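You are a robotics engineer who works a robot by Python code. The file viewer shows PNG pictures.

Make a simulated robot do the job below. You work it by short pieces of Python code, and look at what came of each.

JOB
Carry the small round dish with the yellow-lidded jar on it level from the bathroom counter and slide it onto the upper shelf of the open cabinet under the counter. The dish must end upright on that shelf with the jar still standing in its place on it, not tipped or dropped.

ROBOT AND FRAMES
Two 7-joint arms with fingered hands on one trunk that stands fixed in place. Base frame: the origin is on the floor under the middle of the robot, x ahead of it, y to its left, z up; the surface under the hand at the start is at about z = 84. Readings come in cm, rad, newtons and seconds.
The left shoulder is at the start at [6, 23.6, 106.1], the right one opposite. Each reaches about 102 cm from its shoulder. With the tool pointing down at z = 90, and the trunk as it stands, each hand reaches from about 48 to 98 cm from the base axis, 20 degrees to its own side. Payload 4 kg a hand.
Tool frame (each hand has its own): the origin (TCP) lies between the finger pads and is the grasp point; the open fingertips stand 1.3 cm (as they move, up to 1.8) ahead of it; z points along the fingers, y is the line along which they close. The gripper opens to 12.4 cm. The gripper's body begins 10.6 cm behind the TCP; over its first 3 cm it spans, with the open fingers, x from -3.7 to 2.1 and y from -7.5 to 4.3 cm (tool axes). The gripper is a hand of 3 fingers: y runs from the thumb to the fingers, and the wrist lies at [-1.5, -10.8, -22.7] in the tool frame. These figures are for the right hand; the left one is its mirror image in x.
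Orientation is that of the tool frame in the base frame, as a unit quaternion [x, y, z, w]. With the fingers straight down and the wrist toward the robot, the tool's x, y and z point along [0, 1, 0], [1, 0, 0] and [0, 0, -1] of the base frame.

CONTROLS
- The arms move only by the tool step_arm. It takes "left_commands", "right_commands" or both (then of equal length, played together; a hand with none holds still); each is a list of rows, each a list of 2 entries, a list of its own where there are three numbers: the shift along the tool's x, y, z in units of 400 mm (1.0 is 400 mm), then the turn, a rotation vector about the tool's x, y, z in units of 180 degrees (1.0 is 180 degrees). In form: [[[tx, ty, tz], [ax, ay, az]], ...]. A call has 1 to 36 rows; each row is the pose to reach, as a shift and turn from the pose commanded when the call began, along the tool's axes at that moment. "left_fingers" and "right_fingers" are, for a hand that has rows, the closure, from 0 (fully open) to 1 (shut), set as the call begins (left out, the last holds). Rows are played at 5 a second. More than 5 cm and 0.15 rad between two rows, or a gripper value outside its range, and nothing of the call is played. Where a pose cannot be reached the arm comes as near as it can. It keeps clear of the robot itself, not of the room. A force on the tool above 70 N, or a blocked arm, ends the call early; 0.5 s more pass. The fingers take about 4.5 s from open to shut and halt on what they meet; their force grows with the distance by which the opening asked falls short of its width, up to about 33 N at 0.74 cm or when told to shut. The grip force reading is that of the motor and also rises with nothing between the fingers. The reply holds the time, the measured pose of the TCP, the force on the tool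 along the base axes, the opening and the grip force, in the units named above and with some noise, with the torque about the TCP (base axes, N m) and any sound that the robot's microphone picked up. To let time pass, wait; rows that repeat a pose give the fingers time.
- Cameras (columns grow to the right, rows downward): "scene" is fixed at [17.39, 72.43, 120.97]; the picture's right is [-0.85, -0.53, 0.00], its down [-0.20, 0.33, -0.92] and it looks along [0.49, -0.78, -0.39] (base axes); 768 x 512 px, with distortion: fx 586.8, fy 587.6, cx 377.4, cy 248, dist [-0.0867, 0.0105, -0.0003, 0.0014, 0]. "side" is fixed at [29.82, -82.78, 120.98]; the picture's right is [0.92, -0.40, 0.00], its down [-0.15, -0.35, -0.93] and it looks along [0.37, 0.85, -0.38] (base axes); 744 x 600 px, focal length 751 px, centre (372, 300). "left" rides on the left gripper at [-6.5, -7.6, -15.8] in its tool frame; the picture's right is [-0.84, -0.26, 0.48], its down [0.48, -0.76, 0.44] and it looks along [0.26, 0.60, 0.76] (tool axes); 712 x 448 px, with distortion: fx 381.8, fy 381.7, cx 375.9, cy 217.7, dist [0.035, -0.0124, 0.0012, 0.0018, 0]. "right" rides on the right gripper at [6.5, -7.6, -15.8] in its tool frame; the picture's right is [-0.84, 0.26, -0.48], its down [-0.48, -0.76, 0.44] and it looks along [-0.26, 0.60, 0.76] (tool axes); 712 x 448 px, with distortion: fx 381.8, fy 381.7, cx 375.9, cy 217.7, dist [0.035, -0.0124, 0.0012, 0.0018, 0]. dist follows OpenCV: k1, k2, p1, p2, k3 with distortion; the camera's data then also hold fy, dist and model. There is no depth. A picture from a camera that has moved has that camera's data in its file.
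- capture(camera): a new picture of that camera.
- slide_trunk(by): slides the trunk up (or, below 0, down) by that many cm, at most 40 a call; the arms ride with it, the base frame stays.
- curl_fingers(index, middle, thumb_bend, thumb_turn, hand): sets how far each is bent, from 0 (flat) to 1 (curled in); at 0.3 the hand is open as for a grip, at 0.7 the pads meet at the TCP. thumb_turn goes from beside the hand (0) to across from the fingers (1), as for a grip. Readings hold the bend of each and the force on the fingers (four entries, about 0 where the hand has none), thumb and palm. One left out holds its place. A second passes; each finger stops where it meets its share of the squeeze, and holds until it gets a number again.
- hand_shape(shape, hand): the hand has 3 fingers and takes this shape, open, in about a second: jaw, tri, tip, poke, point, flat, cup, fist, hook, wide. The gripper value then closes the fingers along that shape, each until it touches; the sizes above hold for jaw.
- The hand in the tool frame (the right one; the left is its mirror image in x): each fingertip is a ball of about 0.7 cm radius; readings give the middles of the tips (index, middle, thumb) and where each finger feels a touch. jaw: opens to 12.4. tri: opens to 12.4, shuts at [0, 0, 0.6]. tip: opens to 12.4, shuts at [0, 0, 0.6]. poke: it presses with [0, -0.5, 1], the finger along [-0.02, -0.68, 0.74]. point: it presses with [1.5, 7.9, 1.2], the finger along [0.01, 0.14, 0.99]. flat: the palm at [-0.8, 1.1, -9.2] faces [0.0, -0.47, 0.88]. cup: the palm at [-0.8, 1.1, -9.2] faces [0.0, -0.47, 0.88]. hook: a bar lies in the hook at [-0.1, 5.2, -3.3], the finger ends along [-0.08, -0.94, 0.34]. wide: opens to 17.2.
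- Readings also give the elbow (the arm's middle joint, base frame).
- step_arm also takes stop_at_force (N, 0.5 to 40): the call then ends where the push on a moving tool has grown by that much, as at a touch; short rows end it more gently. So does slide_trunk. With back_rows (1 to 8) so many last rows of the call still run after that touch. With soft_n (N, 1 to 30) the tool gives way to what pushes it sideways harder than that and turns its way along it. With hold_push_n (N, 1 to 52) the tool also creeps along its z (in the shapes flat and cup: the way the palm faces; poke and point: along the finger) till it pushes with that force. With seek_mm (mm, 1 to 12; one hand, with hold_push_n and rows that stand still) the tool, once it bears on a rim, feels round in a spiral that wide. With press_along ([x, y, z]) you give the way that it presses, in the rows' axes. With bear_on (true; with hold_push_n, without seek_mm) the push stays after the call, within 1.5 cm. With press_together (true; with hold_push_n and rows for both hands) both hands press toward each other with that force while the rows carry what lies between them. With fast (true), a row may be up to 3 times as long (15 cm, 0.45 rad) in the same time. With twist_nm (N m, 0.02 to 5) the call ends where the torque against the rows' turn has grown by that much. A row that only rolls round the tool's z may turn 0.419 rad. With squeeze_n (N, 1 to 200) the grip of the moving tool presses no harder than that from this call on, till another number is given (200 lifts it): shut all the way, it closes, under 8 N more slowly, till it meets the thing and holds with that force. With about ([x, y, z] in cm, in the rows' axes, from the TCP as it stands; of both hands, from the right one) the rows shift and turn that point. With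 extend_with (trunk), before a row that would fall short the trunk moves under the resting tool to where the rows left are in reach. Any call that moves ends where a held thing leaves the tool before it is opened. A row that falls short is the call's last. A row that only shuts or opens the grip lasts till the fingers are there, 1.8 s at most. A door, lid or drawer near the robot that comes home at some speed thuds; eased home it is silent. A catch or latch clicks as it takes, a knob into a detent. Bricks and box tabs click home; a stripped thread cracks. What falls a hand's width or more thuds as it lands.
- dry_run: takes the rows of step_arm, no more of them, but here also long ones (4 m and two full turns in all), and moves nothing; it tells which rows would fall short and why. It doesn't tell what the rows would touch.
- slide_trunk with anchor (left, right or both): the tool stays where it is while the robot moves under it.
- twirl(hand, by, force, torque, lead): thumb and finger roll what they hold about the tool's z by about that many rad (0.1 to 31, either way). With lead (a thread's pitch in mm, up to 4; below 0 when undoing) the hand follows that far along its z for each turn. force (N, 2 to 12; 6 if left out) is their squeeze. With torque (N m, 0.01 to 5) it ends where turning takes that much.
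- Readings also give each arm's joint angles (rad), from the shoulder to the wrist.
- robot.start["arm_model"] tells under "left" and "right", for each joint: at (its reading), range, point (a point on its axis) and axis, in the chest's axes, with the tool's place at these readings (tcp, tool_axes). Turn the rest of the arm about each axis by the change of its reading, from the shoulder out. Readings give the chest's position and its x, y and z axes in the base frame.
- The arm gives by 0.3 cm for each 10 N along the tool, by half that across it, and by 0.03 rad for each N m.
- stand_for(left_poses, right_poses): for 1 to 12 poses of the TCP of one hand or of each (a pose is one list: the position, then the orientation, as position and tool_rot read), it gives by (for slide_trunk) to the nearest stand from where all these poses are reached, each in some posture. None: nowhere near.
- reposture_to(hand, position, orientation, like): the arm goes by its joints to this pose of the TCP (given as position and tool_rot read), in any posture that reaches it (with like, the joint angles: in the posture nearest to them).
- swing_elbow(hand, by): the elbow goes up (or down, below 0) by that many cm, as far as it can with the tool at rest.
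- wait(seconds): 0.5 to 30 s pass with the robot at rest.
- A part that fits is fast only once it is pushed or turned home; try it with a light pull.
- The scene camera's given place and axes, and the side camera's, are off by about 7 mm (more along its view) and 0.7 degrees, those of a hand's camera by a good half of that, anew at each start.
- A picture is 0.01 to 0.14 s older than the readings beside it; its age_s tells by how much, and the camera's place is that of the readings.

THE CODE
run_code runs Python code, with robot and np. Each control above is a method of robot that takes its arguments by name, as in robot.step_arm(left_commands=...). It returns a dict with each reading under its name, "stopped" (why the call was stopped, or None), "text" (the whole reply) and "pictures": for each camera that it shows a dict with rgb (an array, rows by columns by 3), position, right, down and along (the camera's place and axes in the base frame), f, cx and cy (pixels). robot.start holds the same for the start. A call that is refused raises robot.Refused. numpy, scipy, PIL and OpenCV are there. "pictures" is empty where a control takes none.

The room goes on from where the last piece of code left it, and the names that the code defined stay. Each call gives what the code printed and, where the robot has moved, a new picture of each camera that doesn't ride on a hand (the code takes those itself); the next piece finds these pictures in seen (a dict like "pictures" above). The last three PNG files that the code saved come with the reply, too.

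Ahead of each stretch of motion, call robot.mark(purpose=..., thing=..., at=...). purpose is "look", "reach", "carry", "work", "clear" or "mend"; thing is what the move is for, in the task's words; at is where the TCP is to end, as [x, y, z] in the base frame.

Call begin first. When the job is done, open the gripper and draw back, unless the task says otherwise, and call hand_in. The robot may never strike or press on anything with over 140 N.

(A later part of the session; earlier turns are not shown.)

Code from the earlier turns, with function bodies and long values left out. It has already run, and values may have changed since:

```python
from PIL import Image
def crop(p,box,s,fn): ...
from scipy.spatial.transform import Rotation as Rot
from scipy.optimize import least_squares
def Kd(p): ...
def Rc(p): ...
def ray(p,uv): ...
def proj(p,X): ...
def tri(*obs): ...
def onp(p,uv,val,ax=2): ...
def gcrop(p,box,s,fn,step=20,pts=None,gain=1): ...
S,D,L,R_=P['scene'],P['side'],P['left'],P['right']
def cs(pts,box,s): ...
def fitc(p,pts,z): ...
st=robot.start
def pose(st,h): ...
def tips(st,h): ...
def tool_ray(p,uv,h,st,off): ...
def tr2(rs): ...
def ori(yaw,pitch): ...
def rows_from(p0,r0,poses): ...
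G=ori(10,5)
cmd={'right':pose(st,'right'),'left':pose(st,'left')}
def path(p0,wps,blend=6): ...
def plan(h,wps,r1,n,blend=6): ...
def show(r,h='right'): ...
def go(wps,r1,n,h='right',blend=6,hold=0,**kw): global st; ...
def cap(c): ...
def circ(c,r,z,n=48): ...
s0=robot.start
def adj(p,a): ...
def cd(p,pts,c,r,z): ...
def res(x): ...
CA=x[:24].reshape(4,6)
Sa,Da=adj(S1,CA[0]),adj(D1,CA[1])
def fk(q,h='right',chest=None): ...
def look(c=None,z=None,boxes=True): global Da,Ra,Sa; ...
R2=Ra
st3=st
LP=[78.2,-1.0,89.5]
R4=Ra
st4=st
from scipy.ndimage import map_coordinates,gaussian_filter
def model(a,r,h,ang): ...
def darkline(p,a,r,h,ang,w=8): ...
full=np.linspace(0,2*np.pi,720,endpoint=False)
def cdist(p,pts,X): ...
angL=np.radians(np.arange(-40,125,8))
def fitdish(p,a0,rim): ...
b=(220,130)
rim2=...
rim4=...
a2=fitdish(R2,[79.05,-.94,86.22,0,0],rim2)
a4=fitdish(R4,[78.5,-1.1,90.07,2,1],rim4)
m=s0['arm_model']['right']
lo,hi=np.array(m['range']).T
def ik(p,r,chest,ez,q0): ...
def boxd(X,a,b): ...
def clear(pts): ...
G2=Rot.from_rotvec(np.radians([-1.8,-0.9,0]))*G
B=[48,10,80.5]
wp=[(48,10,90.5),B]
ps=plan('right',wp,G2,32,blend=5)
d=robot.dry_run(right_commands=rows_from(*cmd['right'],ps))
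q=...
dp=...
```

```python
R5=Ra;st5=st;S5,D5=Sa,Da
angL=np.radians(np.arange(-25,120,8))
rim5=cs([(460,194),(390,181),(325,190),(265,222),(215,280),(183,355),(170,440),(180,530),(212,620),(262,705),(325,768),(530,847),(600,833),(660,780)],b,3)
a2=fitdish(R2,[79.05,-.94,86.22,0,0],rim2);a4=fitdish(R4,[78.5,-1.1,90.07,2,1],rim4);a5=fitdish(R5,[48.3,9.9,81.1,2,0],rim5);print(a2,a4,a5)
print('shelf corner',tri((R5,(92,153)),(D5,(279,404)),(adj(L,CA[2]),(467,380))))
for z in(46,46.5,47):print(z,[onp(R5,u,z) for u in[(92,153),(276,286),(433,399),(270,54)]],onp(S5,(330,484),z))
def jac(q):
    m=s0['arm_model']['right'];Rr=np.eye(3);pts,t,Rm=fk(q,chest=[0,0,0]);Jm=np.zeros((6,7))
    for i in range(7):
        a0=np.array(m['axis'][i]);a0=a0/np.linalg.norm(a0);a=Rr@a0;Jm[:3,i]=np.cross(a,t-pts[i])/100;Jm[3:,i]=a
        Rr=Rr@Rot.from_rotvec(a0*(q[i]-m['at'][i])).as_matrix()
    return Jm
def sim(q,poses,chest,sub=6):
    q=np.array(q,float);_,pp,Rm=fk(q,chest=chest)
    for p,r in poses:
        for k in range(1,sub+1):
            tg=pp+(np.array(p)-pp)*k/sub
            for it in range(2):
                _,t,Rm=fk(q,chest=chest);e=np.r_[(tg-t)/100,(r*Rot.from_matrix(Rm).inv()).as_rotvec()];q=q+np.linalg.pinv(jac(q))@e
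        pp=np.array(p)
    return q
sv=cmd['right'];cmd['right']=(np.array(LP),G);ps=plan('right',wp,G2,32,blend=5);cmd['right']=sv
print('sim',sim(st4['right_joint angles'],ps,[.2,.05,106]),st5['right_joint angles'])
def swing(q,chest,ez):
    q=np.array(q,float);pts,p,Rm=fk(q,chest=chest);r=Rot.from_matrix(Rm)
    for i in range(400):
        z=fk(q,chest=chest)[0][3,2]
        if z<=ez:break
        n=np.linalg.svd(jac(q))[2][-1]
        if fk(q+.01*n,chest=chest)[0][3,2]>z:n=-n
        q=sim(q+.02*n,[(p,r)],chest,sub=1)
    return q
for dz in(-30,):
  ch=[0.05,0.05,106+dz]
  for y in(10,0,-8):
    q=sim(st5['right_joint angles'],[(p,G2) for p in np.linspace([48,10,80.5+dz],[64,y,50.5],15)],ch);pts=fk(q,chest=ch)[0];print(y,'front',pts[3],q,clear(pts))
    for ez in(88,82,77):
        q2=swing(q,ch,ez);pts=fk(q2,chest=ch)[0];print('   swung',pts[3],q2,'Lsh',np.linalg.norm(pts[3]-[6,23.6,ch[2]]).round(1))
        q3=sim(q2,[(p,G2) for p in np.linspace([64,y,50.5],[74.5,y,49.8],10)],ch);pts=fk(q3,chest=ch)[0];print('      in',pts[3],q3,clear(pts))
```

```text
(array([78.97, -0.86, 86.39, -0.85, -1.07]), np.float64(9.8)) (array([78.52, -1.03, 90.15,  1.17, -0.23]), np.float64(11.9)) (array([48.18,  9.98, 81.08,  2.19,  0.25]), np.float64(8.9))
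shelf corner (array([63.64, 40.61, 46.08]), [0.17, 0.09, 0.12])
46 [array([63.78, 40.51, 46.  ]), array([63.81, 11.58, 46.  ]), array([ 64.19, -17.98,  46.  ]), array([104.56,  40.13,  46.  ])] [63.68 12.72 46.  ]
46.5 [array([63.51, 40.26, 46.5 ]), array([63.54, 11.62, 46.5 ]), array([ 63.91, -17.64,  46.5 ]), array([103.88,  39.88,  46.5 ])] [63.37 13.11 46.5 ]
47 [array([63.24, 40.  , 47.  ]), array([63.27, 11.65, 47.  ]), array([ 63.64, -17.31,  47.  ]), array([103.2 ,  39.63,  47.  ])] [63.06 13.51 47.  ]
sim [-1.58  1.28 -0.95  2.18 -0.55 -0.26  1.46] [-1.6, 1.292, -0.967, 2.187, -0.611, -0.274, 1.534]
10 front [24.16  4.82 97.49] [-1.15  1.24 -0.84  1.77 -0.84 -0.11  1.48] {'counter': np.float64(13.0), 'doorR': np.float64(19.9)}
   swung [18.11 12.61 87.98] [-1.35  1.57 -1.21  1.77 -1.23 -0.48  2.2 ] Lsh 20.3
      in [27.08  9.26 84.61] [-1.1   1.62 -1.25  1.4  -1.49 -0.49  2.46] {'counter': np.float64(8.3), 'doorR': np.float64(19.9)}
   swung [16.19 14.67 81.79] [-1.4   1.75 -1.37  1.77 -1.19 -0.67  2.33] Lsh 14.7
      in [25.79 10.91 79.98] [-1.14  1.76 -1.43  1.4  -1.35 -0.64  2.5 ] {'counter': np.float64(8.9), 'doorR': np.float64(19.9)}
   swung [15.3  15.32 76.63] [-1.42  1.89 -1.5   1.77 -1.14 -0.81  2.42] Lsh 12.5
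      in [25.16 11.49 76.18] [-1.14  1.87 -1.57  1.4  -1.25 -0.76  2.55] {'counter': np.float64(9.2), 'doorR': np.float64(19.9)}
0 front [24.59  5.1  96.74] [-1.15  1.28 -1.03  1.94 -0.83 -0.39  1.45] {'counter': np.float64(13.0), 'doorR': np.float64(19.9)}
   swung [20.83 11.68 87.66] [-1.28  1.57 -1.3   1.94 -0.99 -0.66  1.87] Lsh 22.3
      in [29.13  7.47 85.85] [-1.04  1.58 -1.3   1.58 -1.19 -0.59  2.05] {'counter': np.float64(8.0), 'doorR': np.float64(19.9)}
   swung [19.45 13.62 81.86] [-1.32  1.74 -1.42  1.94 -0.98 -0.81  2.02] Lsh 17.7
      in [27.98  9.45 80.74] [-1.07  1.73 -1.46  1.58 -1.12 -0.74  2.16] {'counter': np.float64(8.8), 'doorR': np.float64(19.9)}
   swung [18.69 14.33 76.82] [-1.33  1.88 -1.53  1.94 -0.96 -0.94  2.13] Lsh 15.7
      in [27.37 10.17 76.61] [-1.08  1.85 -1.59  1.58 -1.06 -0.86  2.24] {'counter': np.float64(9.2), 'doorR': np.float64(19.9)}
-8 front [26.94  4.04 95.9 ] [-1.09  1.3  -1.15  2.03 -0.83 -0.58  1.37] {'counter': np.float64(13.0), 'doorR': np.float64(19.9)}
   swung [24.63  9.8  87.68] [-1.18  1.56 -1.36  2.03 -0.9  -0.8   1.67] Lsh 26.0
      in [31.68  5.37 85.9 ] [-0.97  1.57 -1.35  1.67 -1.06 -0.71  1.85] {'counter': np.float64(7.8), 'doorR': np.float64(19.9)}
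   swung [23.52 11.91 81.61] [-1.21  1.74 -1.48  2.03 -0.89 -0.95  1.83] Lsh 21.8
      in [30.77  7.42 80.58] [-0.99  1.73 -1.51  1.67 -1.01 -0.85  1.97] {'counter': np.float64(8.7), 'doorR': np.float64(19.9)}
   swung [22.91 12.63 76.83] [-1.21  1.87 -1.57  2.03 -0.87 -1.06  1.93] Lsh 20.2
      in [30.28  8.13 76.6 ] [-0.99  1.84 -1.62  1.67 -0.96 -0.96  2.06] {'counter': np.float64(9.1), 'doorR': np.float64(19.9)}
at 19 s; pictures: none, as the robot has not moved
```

```python
robot.mark(purpose='carry',thing='small round dish with the yellow-lidded jar',at=[48,10,49.8])
st=robot.slide_trunk(by=-30.8,anchor='left');show(st);print(st['left_position'],st['left_elbow'])
dz=st['chest position'][2]-st5['chest position'][2]
cmd['right']=(cmd['right'][0]+[0,0,dz],cmd['right'][1]);print(cmd['right'][0])
dp=np.array(st['right_position'])-st4['right_position']
look((78.5+dp[0],-1.0+dp[1]),90.05+dp[2])
ch=st['chest position'];t0=fk(st['right_joint angles'])[1];print('fk',t0)
for y in(14,10,5,0,-8):
    q=sim(st['right_joint angles'],[(p,G2) for p in np.linspace(t0,[74.5,y,49.5],25)],ch);pts=fk(q,chest=ch)[0];print(y,pts[3],pts[5],q,clear(pts))
Image.fromarray(Ra['rgb']).save('b.png')
```

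```text
stopped None clock 24.5
  right_position [47.83, 10.07, 49.84]
  right_tool_rot [0.641, 0.766, 0.026, 0.043]
  right_ft_force [0.4, 0.3, -3.6]
  right_ft_torque [-0.03, 0.01, -0.06]
  right_opening 10.17
  right_gripper_force 13.8
  right_shape jaw
  right_bend [0.36, 0.35, 0.39, 0.99]
  right_finger forces [10.9, 5.9, 0.0, 0.0, 15.4, 0.0]
  right_fingertips [[0.81, 6.0, 0.54], [-0.94, 6.1, 0.59], [-0.06, -5.77, 0.58]]
  right_touch [[0.72, 5.67, 0.22], [-1.03, 5.81, 0.52], [0.17, -4.88, -1.12]]
  right_joint angles [-1.6, 1.292, -0.967, 2.187, -0.613, -0.272, 1.534]
  right_elbow [8.13, 9.99, 97.04]
  trunk travel left (down, up) [-11.6, 47.4]
  chest position [0.12, 0.13, 75.22]
[55.29, 28.12, 109.1] [12.91, 35.18, 112.98]
[48.   10.   49.74]
fk [47.81  9.98 49.91]
14 [35.06 -2.68 93.11] [61.92 10.99 71.06] [-0.76  1.24 -0.44  1.31 -0.91  0.24  1.24] {'counter': np.float64(6.2), 'doorR': np.float64(19.9)}
10 [34.95 -3.81 94.52] [61.92  6.99 71.06] [-0.76  1.2  -0.49  1.4  -0.98  0.15  1.31] {'counter': np.float64(6.0), 'doorR': np.float64(19.9)}
5 [34.69 -4.67 95.73] [61.92  1.99 71.05] [-0.77  1.16 -0.59  1.5  -1.08  0.04  1.41] {'counter': np.float64(5.9), 'doorR': np.float64(19.9)}
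0 [34.06 -3.92 95.91] [61.92 -3.01 71.05] [-0.81  1.18 -0.75  1.58 -1.15 -0.12  1.52] {'counter': np.float64(6.0), 'doorR': np.float64(19.9)}
-8 [34.11 -2.64 94.53] [ 61.92 -11.01  71.05] [-0.83  1.24 -0.99  1.67 -1.11 -0.38  1.52] {'counter': np.float64(6.2), 'doorR': np.float64(19.9)}
at 24 s; pictures: scene, side, a.png, c.png, b.png
```

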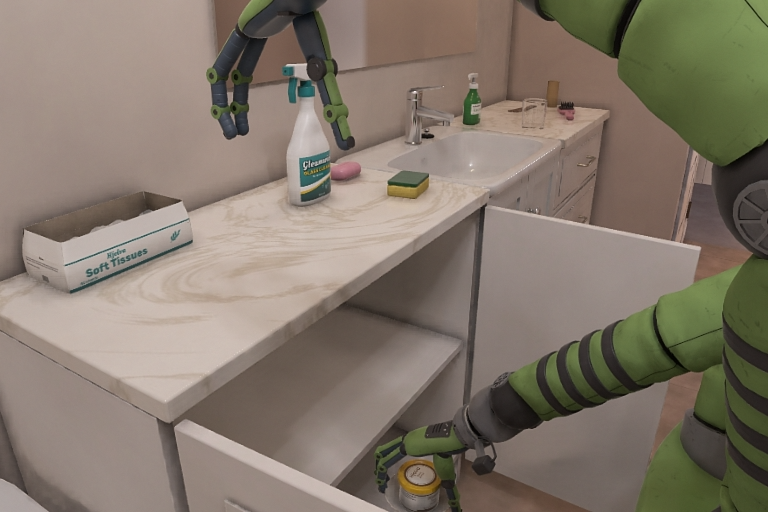

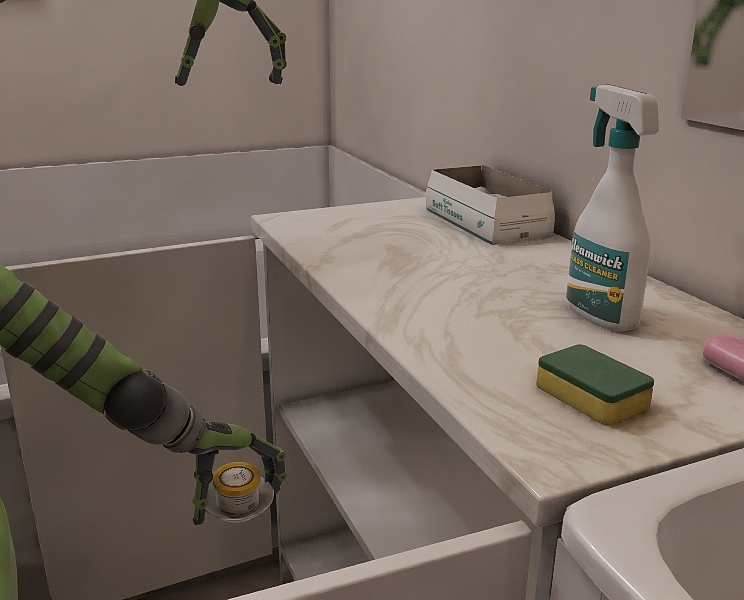

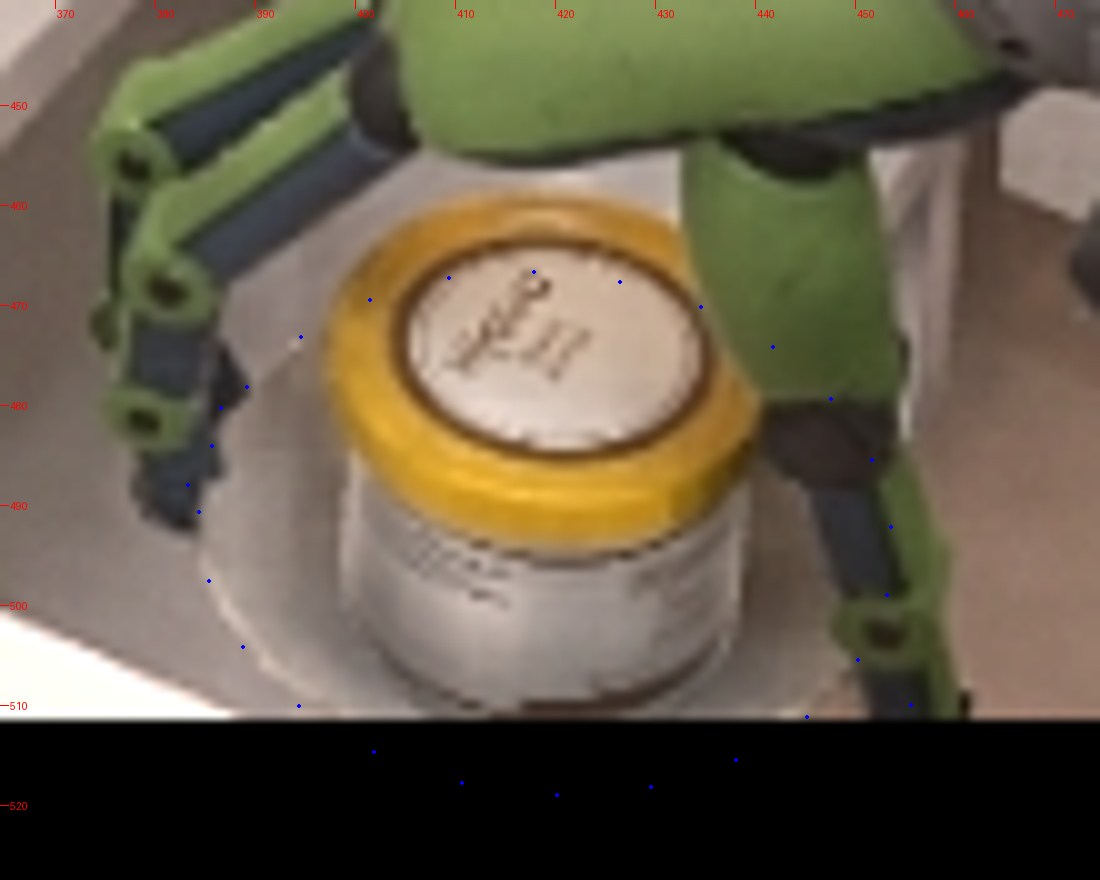

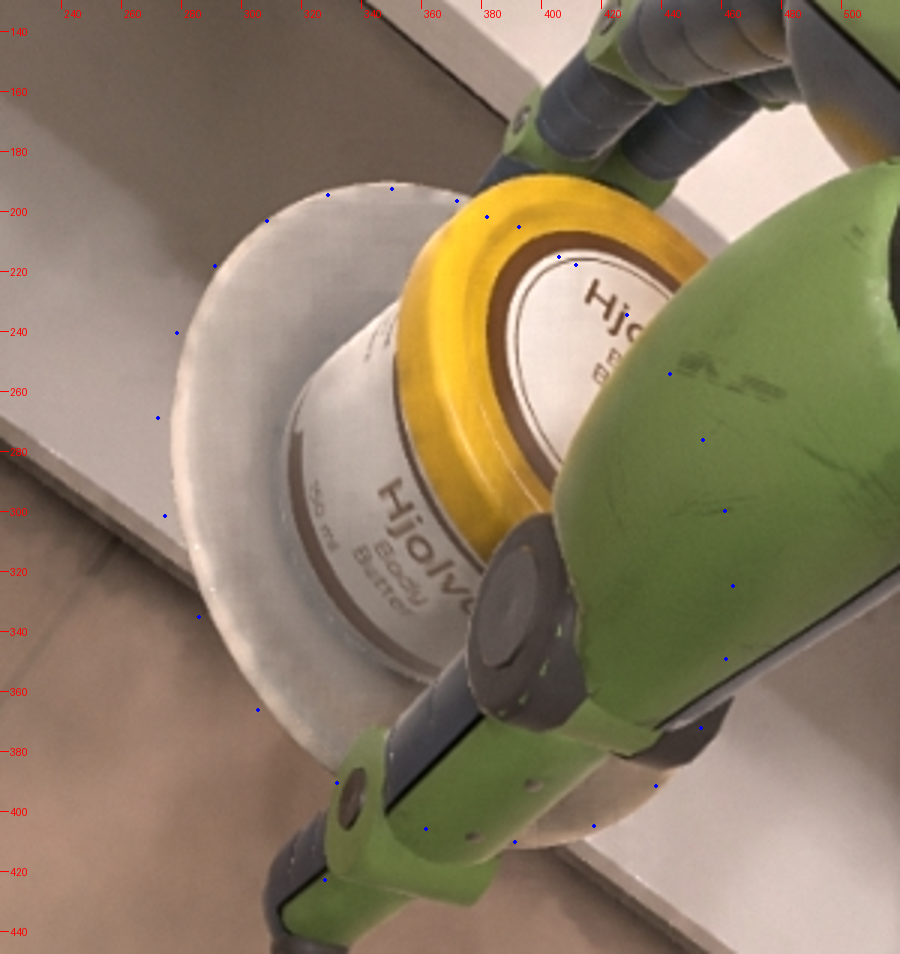

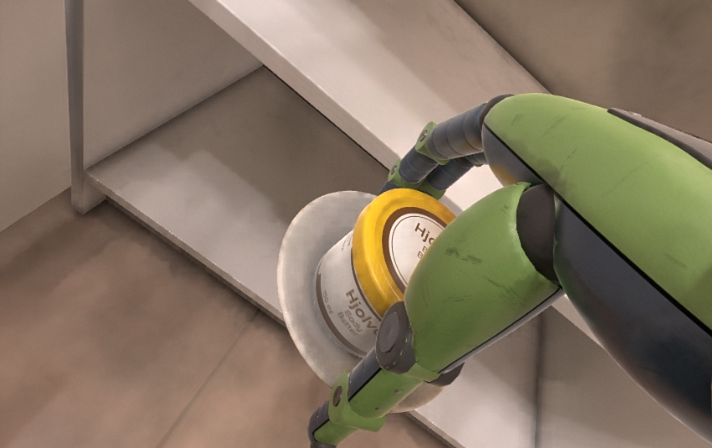

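```python
R6=Ra;st6=st;S6,D6=Sa,Da
print([onp(R6,u,63.75,0) for u in[(215,0),(300,69),(405,153),(570,301)]])
def ringpts(p):
    a=p['rgb'].astype(float);g=gaussian_filter(a.mean(2),1.0);out=[]
    c=np.array([425,255.])
    for t in np.radians(np.arange(150,292,7)):
        s=np.arange(25,68,.1);Q=c+s[:,None]*[np.cos(t),np.sin(t)];v=map_coordinates(gaussian_filter(a[...,0],2.0),[Q[:,1],Q[:,0]],order=3);out.append(Q[np.argmin(v)])
    return np.array(out)
def fitdish(p,a0,rim):
    ring=ringpts(p)
    f=lambda a:np.r_[cdist(p,ring,model(a,2.39,3.6,full)),cdist(p,rim,model(a,5.47,0,full))]
    s=least_squares(f,a0,loss='soft_l1');return s.x,np.abs(s.fun).max().round(1)
print(fitdish(R2,[79.05,-.94,86.22,0,0],rim2),fitdish(R4,[78.5,-1.1,90.07,2,1],rim4),fitdish(R5,[48.3,9.9,81.1,2,0],rim5),fitdish(R6,[48.2,9.9,50.3,2,0],rim5),sep='\n')
gcrop(R6,(220,130,520,448),3,'a.png',pts=ringpts(R6))
```

```text
[array([63.75, 30.34, 45.88]), array([63.75, 22.37, 46.14]), array([63.75, 11.59, 46.56]), array([63.75, -9.15, 45.84])]
(array([78.83, -0.9 , 86.69, -1.78, -1.56]), np.float64(28.1))
(array([78.46, -1.06, 90.4 ,  0.26, -1.25]), np.float64(24.7))
(array([48.11,  9.93, 81.55,  0.  , -2.68]), np.float64(22.5))
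(array([48.25,  9.86, 50.49,  1.54, -0.85]), np.float64(25.7))
at 24 s; pictures: a.png
```

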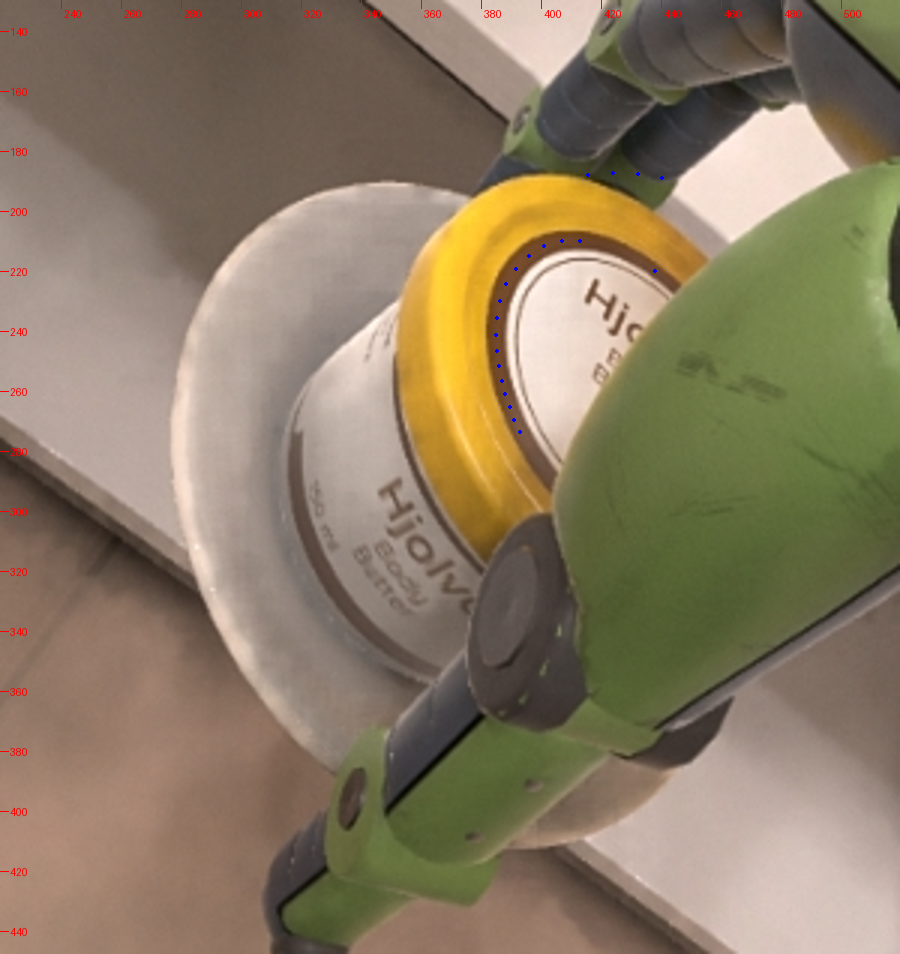

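```python
def ringpts(p):
    a=p['rgb'].astype(float);g=gaussian_filter(a[...,0],2.0);out=[]
    c=np.array([425,255.])
    for t in np.radians(np.arange(140,290,7)):
        s=np.arange(22,75,.1);Q=c+s[:,None]*[np.cos(t),np.sin(t)];v=map_coordinates(g,[Q[:,1],Q[:,0]],order=3)
        sc=np.minimum(v[:-120],v[120:])-v[60:-60];i=np.argmax(sc)+60;i=i-20+np.argmin(v[i-20:i+20]);out.append(Q[i])
    return np.array(out)
print(fitdish(R2,[79.05,-.94,86.22,0,0],rim2),fitdish(R4,[78.5,-1.1,90.07,2,1],rim4),fitdish(R5,[48.3,9.9,81.1,2,0],rim5),fitdish(R6,[48.2,9.9,50.3,2,0],rim5),sep='\n')
```

```text
(array([78.94, -0.86, 86.38, -0.21, -0.43]), np.float64(1.3))
(array([78.5 , -1.04, 90.17,  1.49, -0.15]), np.float64(1.9))
(array([48.17,  9.96, 81.13,  2.22,  0.02]), np.float64(1.8))
(array([48.28,  9.87, 50.34,  2.46, -0.06]), np.float64(1.8))
at 24 s; pictures: none, as the robot has not moved
```

```python
G3=Rot.from_rotvec(np.radians([-2.0,-0.3,0]))*G2
F=[64,0,49.8]
d=robot.dry_run(right_commands=rows_from(*cmd['right'],plan('right',[F],G3,16)));print(d['text'])
assert d['text'].startswith('every row')
robot.mark(purpose='carry',thing='small round dish with the yellow-lidded jar',at=F)
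go([F],G3,16)
if st['stopped'] is None:
    q=swing(st['right_joint angles'],st['chest position'],st['right_elbow'][2]-11);e=fk(q)[0][3];print('predicted elbow',e)
    if 0<e[1]<15:
        st=robot.swing_elbow(hand='right',by=-11);show(st);print(st['text'][:200])
dp=np.array(st['right_position'])-st6['right_position']
look((48.25+dp[0],9.9+dp[1]),50.25+dp[2])
ch=st['chest position'];t0=fk(st['right_joint angles'])[1];print('fk',t0)
for X in(74,75,76,77):
    q=sim(st['right_joint angles'],[(p,G3) for p in np.linspace(t0,[X,0,49.3],12)],ch);pts=fk(q,chest=ch)[0];print(X,pts[3],pts[5],q,clear(pts))
```

```text
every row is in reach
right fingertips at the last pose, as now bent (base frame): [[69.7, 1.8, 49.8], [70.2, 0.2, 49.9], [58.3, -1.1, 48.7]]
stopped None clock 28.0
  right_position [63.74, -0.02, 49.89]
  right_tool_rot [0.64, 0.767, 0.015, 0.057]
  right_ft_force [-0.2, -0.5, -3.6]
  right_ft_torque [0.01, -0.01, 0.01]
  right_opening 10.17
  right_gripper_force 14.0
  right_shape jaw
  right_bend [0.36, 0.35, 0.39, 0.99]
  right_finger forces [11.1, 5.8, 0.0, 0.0, 15.5, 0.0]
  right_fingertips [[0.81, 6.0, 0.54], [-0.99, 6.24, 0.71], [-0.06, -5.77, 0.58]]
  right_touch [[0.69, 5.74, 0.19], [-1.0, 5.79, 0.45], [0.1, -4.84, -1.1]]
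  right_joint angles [-1.173, 1.267, -1.03, 1.946, -0.819, -0.349, 1.414]
  right_elbow [23.98, 5.12, 96.31]
  trunk travel left (down, up) [-11.6, 47.4]
  chest position [0.17, 0.11, 75.17]
predicted elbow [19.62 12.75 85.24]
stopped None clock 29.5
  right_position [63.84, 0.02, 49.8]
  right_tool_rot [0.64, 0.766, 0.015, 0.057]
  right_ft_force [-0.2, 0.5, -2.1]
  right_ft_torque [0.02, -0.01, 0.0]
  right_opening 10.19
  right_gripper_force 14.4
  right_shape jaw
  right_bend [0.36, 0.35, 0.39, 0.99]
  right_finger forces [11.1, 5.9, 0.0, 0.0, 15.4, 0.0]
  right_fingertips [[0.81, 6.0, 0.54], [-0.99, 6.24, 0.71], [-0.06, -5.77, 0.58]]
  right_touch [[0.72, 5.72, 0.23], [-1.09, 5.88, 0.54], [0.18, -4.77, -1.09]]
  right_joint angles [-1.314, 1.616, -1.333, 1.943, -1.011, -0.674, 1.915]
  right_elbow [19.81, 12.65, 85.54]
  trunk travel left (down, up) [-11.6, 47.4]
  chest position [0.16, 0.12, 75.21]
clock: 29.5
left_position: [55.31, 28.17, 109.05]
left_tool_rot: [0.707, 0.707, -0.001, 0.0]
left_ft_force: [0.4, 0.2, 0.3]
left_ft_torque: [0.0, -0.03, 0.0]
left_opening: 12.36
left_gripper_force: 0.
fk [63.8   0.11 50.05]
74 [28.09  8.69 83.97] [61.3  -2.26 70.88] [-1.08  1.62 -1.34  1.59 -1.2  -0.61  2.09] {'counter': np.float64(8.9), 'doorR': np.float64(19.9)}
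75 [28.85  8.22 83.75] [62.3  -2.26 70.88] [-1.06  1.62 -1.34  1.56 -1.23 -0.6   2.11] {'counter': np.float64(8.6), 'doorR': np.float64(19.9)}
76 [29.6   7.72 83.5 ] [63.3  -2.26 70.88] [-1.03  1.62 -1.35  1.52 -1.25 -0.6   2.14] {'counter': np.float64(8.2), 'doorR': np.float64(19.9)}
77 [30.35  7.22 83.22] [64.3  -2.26 70.88] [-1.01  1.63 -1.35  1.48 -1.28 -0.6   2.17] {'counter': np.float64(7.9), 'doorR': np.float64(19.9)}
at 29 s; pictures: scene, side, a.png, b.png, c.png
```

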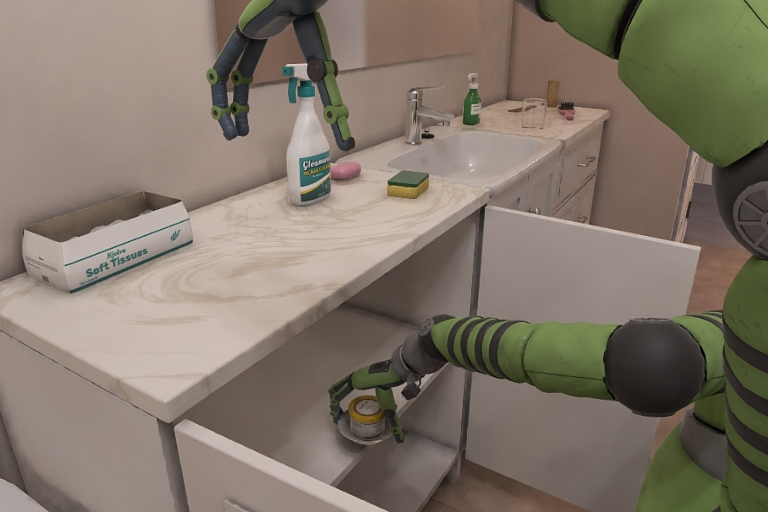

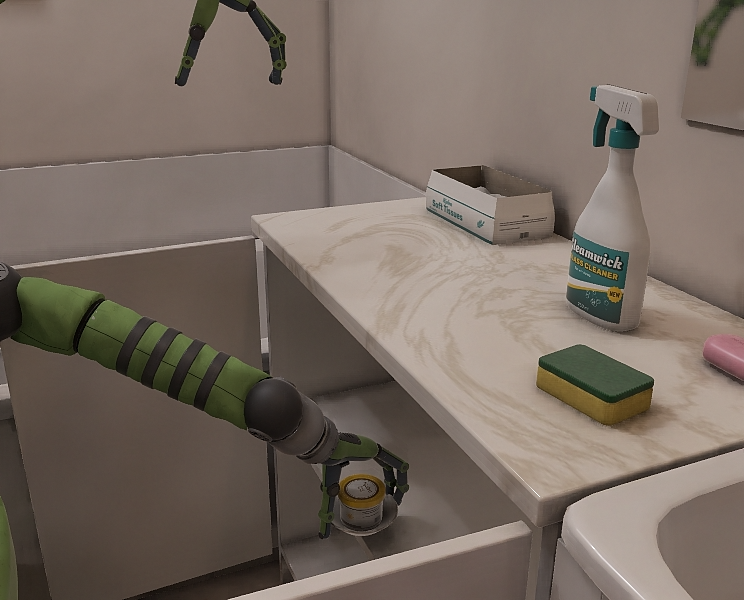

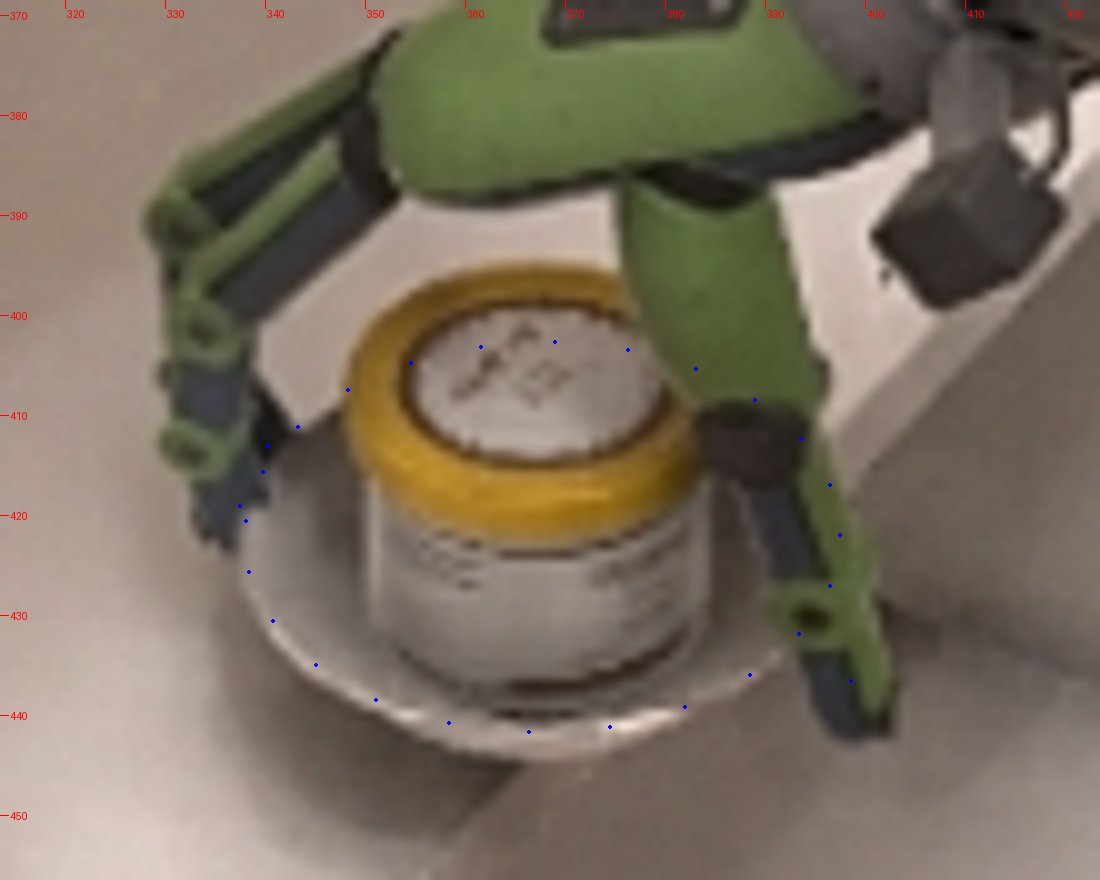

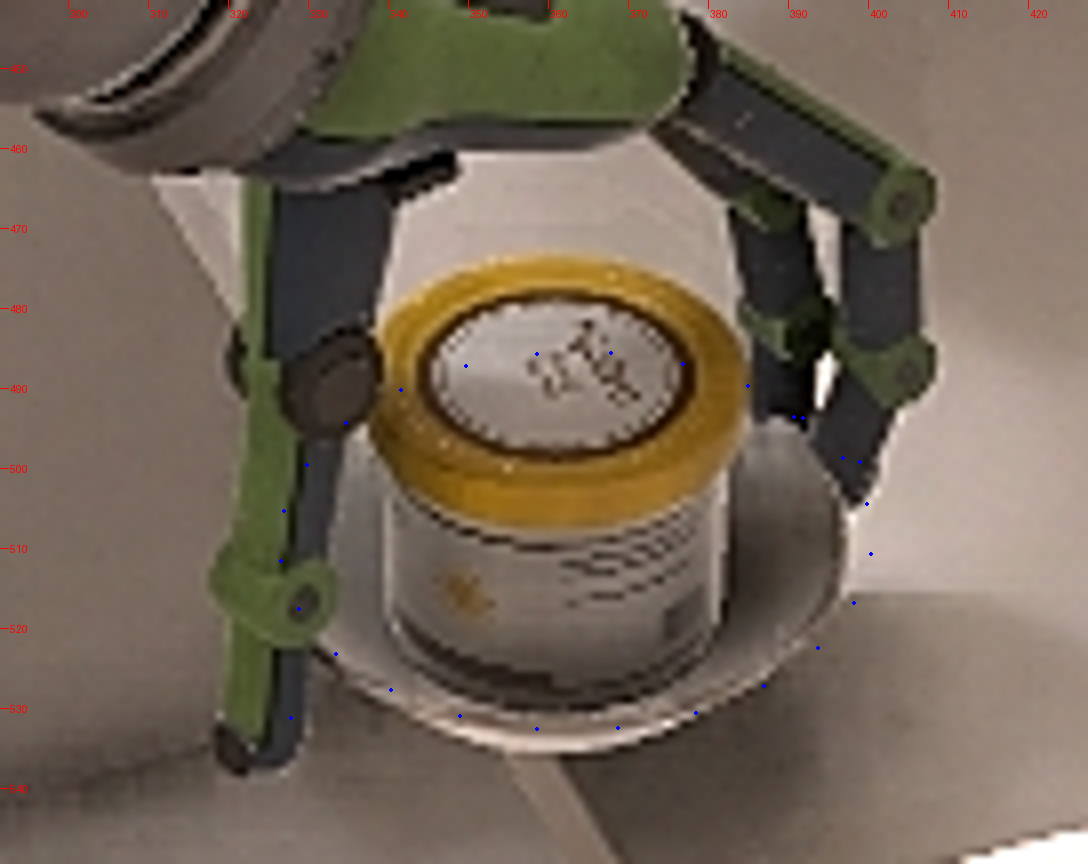

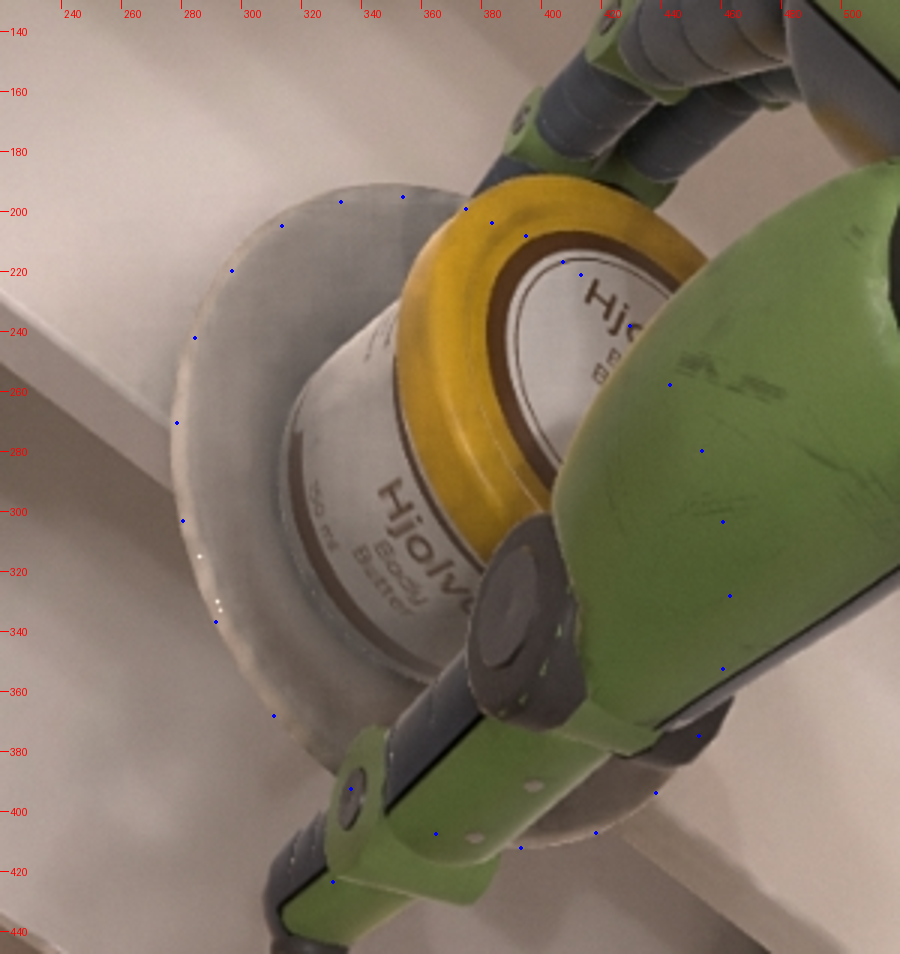

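```python
robot.mark(purpose='carry',thing='small round dish with the yellow-lidded jar',at=[76.2,0,48.0])
go([(71,0,49.6),(76.2,0,48.8)],G3,13,blend=3)
if st['stopped'] is None:
    ps=[(np.array([76.2,0,z]),G3) for z in np.arange(48.7,47.15,-.1)]
    st=robot.step_arm(right_commands=rows_from(*cmd['right'],ps),stop_at_force=3);show(st)
    print(st['text'][-400:])
dp=np.array(st['right_position'])-st6['right_position']
look((48.25+dp[0],9.9+dp[1]),50.25+dp[2])
```

```text
stopped None clock 32.6
  right_position [76.03, -0.08, 48.76]
  right_tool_rot [0.64, 0.766, 0.015, 0.057]
  right_ft_force [1.1, -0.5, -2.6]
  right_ft_torque [-0.01, 0.01, -0.01]
  right_opening 10.18
  right_gripper_force 14.2
  right_shape jaw
  right_bend [0.36, 0.35, 0.34, 1.0]
  right_finger forces [10.5, 5.5, 0.1, 0.0, 14.6, 0.1]
  right_fingertips [[0.78, 5.89, 0.44], [-0.92, 6.19, 0.55], [-0.26, -5.77, 0.57]]
  right_touch [[0.7, 5.54, 0.18], [-1.01, 5.67, 0.42], [-0.02, -4.91, -1.18]]
  right_joint angles [-1.031, 1.623, -1.34, 1.518, -1.241, -0.595, 2.129]
  right_elbow [29.66, 7.57, 83.4]
  trunk travel left (down, up) [-11.6, 47.4]
  chest position [0.21, 0.16, 75.21]
stopped stopped in row 14 (right hand): the force on the tool changed by as much as was asked; the commanded pose now lies on the row's line, as far along as the tool got clock 35.9
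  right_position [75.94, -0.06, 47.78]
  right_tool_rot [0.64, 0.767, 0.015, 0.057]
  right_ft_force [0.6, 0.1, -2.0]
  right_ft_torque [-0.03, 0.03, 0.04]
  right_opening 10.18
  right_gripper_force 13.8
  right_shape jaw
  right_bend [0.36, 0.35, 0.39, 0.99]
  right_finger forces [11.6, 5.5, 0.0, 0.1, 16.2, 0.0]
  right_fingertips [[0.84, 6.05, 0.52], [-0.92, 6.19, 0.55], [-0.08, -5.82, 0.65]]
  right_touch [[0.66, 5.65, 0.19], [-1.01, 5.69, 0.5], [0.09, -4.9, -0.91]]
  right_joint angles [-1.028, 1.644, -1.34, 1.515, -1.215, -0.597, 2.119]
  right_elbow [29.72, 7.38, 82.62]
  trunk travel left (down, up) [-11.6, 47.4]
  chest position [0.2, 0.16, 75.26]
9.72, 7.38, 82.62]
right joints allow a turn about the tool's z of: [0.175, -1.92]
trunk travel left (down, up): [-11.6, 47.4]
chest position: [0.2, 0.16, 75.26]
chest axes: [[1.0, 0.0, -0.002], [0.0, 1.0, -0.0012], [0.002, 0.0012, 1.0]]
stopped in row 14 (right hand): the force on the tool changed by as much as was asked; the commanded pose now lies on the row's line, as far along as the tool got
at 36 s; pictures: scene, side, a.png, b.png, c.png
```

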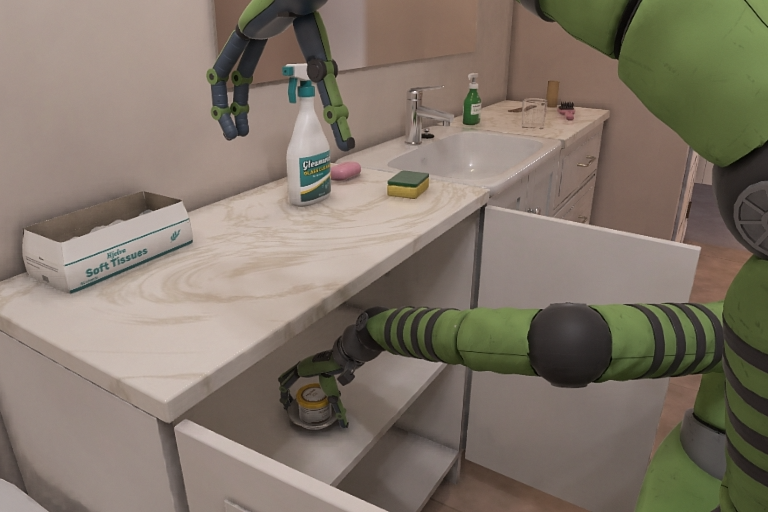

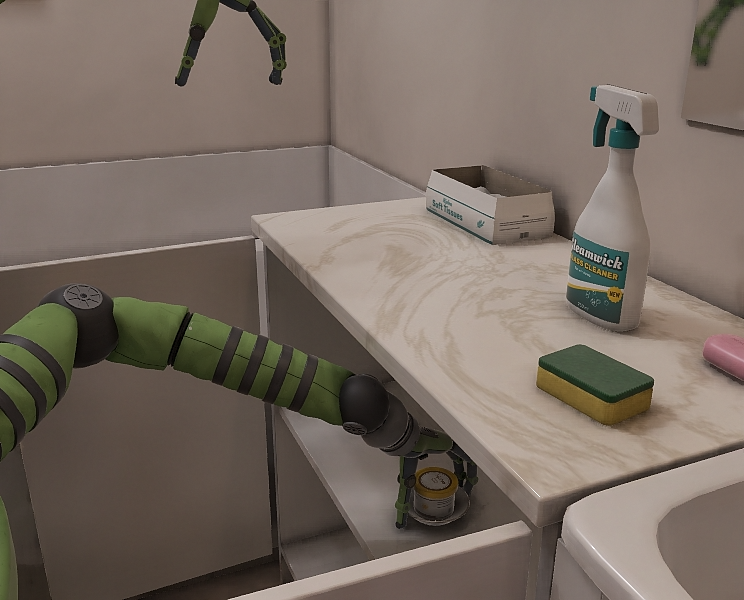

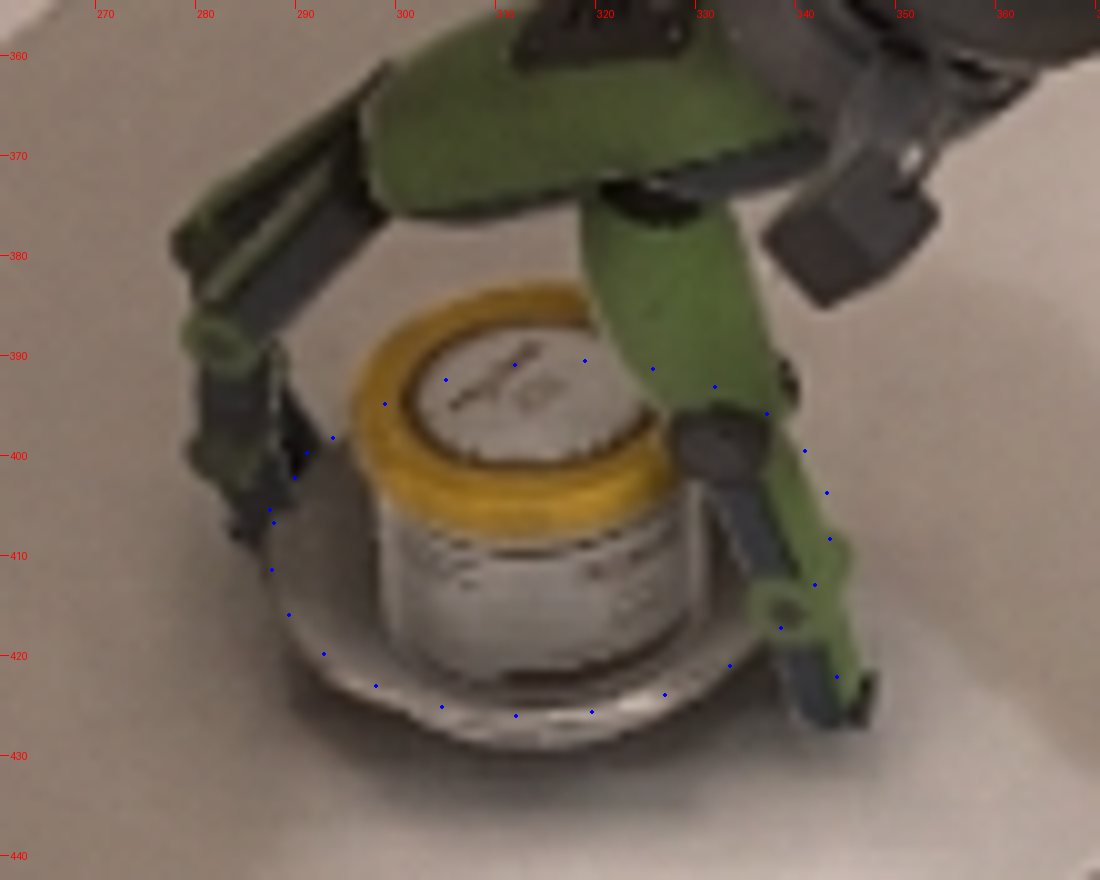

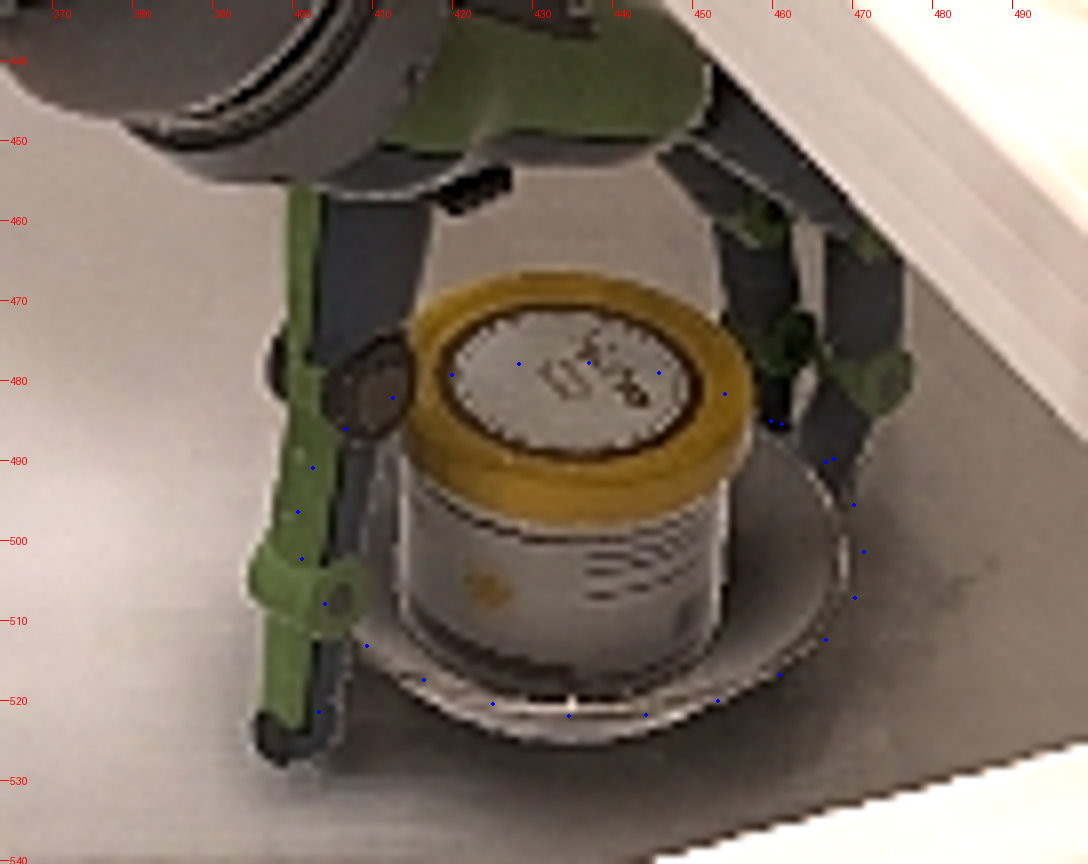

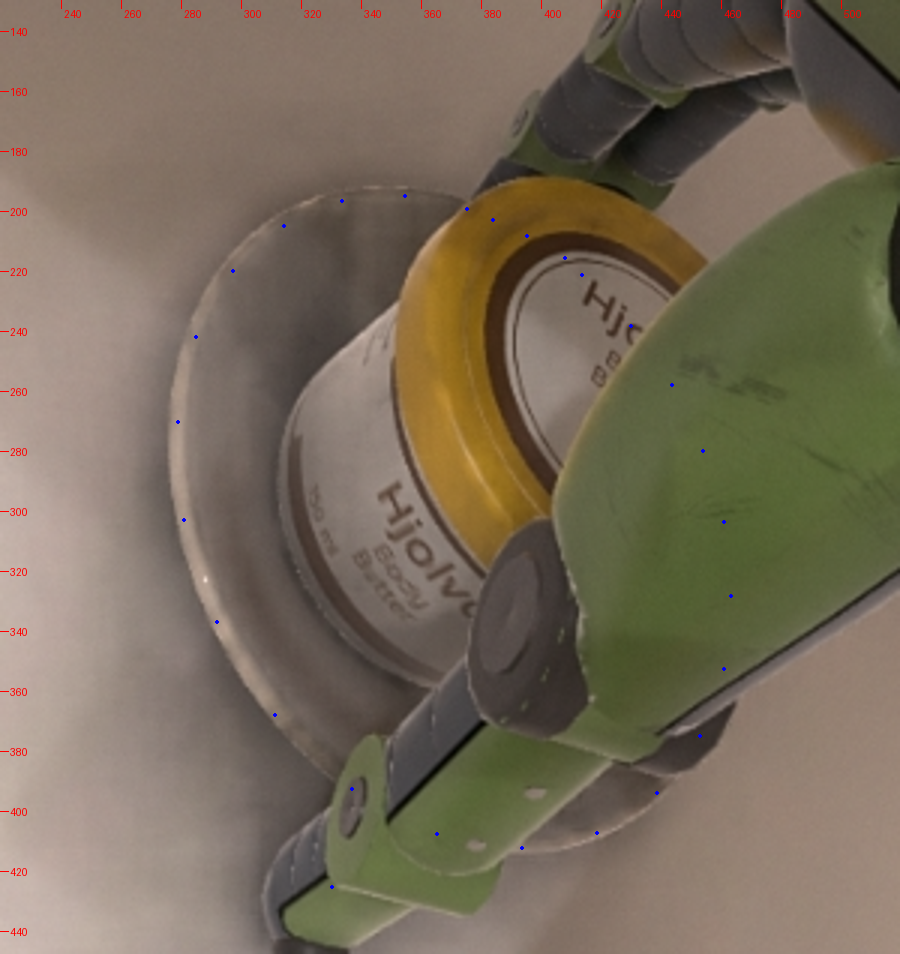

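```python
cmd['right']=(np.array([76.2,0,47.78]),G3)
robot.mark(purpose='clear',thing='small round dish with the yellow-lidded jar',at=[76.2,0,47.75])
go([(76.2,0,47.75)],G3,5,right_fingers=0.0)
look((76.3,-.2),48.2)
print(fitdish(Ra,[76.3,-.2,48.2,0,0],rim5),tips(st,'right'))
OUT=[(78.2,-12.5,49.3),(53,-14,52)]
ps=plan('right',OUT,G3,24,blend=4)
print(robot.dry_run(right_commands=rows_from(*cmd['right'],ps))['text'])
q=st['right_joint angles']
for i,pp in enumerate(ps):
    q=sim(q,[pp],ch,sub=2);pts=fk(q,chest=ch)[0]
    if i%2:print(pp[0],pts[3],q,clear(pts))
```

```text
stopped None clock 38.3
  right_position [76.11, -0.16, 47.77]
  right_tool_rot [0.64, 0.766, 0.015, 0.057]
  right_ft_force [0.2, 0.2, -0.3]
  right_ft_torque [0.0, -0.01, -0.02]
  right_opening 11.66
  right_gripper_force 0.0
  right_shape jaw
  right_bend [0.3, 0.3, 0.08, 0.98]
  right_finger forces [0.0, 0.0, 0.0, 0.1, 0.0, 0.1]
  right_fingertips [[0.87, 6.87, 0.55], [-0.84, 6.91, 0.46], [0.03, -6.92, 0.15]]
  right_joint angles [-1.026, 1.644, -1.34, 1.517, -1.21, -0.595, 2.115]
  right_elbow [29.76, 7.78, 82.51]
  trunk travel left (down, up) [-11.6, 47.4]
  chest position [0.18, 0.18, 75.26]
(array([76.54, -0.2 , 48.09, -0.22, -1.58]), np.float64(3.2)) [[82.74  1.91 47.82]
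 [83.07  0.24 48.03]
 [69.35 -1.39 46.95]]
every row is in reach
right fingertips at the last pose, as now bent (base frame): [[59.5, -12.0, 52.1], [59.9, -13.7, 52.3], [46.1, -15.3, 51.2]]
[76.3  -0.61 47.83] [30.2   7.51 82.5 ] [-1.01  1.64 -1.34  1.51 -1.21 -0.6   2.11] {'counter': np.float64(9.4), 'doorR': np.float64(19.9)}
[76.58 -2.4  48.05] [30.88  6.92 82.71] [-0.99  1.64 -1.35  1.52 -1.19 -0.62  2.06] {'counter': np.float64(9.0), 'doorR': np.float64(19.9)}
[77.04 -5.24 48.4 ] [32.    5.9  82.99] [-0.96  1.62 -1.37  1.54 -1.16 -0.65  2.  ] {'counter': np.float64(8.4), 'doorR': np.float64(19.9)}
[77.62 -8.94 48.86] [33.52  4.39 83.31] [-0.91  1.6  -1.39  1.55 -1.12 -0.7   1.93] {'counter': np.float64(7.7), 'doorR': np.float64(19.9)}
[ 75.76 -12.45  49.53] [33.56  4.05 84.26] [-0.91  1.58 -1.41  1.65 -1.06 -0.76  1.81] {'counter': np.float64(7.6), 'doorR': np.float64(19.9)}
[ 71.11 -12.92  50.06] [30.95  6.06 85.41] [-0.99  1.57 -1.42  1.83 -0.99 -0.81  1.71] {'counter': np.float64(9.2), 'doorR': np.float64(19.9)}
[ 66.42 -13.2   50.56] [28.23  7.87 86.3 ] [-1.08  1.57 -1.42  1.99 -0.93 -0.86  1.63] {'counter': np.float64(11.3), 'doorR': np.float64(19.9)}
[ 62.05 -13.46  51.03] [25.66  9.3  86.99] [-1.15  1.56 -1.43  2.13 -0.88 -0.91  1.57] {'counter': np.float64(14.1), 'doorR': np.float64(19.9)}
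[ 58.3  -13.68  51.43] [23.42 10.36 87.51] [-1.22  1.56 -1.43  2.25 -0.85 -0.94  1.52] {'counter': np.float64(16.6), 'doorR': np.float64(19.9)}
[ 55.43 -13.86  51.74] [21.67 11.08 87.87] [-1.27  1.56 -1.43  2.33 -0.83 -0.97  1.49] {'counter': np.float64(18.5), 'doorR': np.float64(19.9)}
[ 53.62 -13.96  51.93] [20.56 11.48 88.09] [-1.3   1.56 -1.43  2.39 -0.82 -0.99  1.47] {'counter': np.float64(19.8), 'doorR': np.float64(19.9)}
[ 53. -14.  52.] [20.17 11.61 88.16] [-1.31  1.56 -1.43  2.41 -0.82 -1.    1.47] {'counter': np.float64(20.2), 'doorR': np.float64(19.9)}
at 39 s; pictures: scene, side, a.png, b.png, c.png
```

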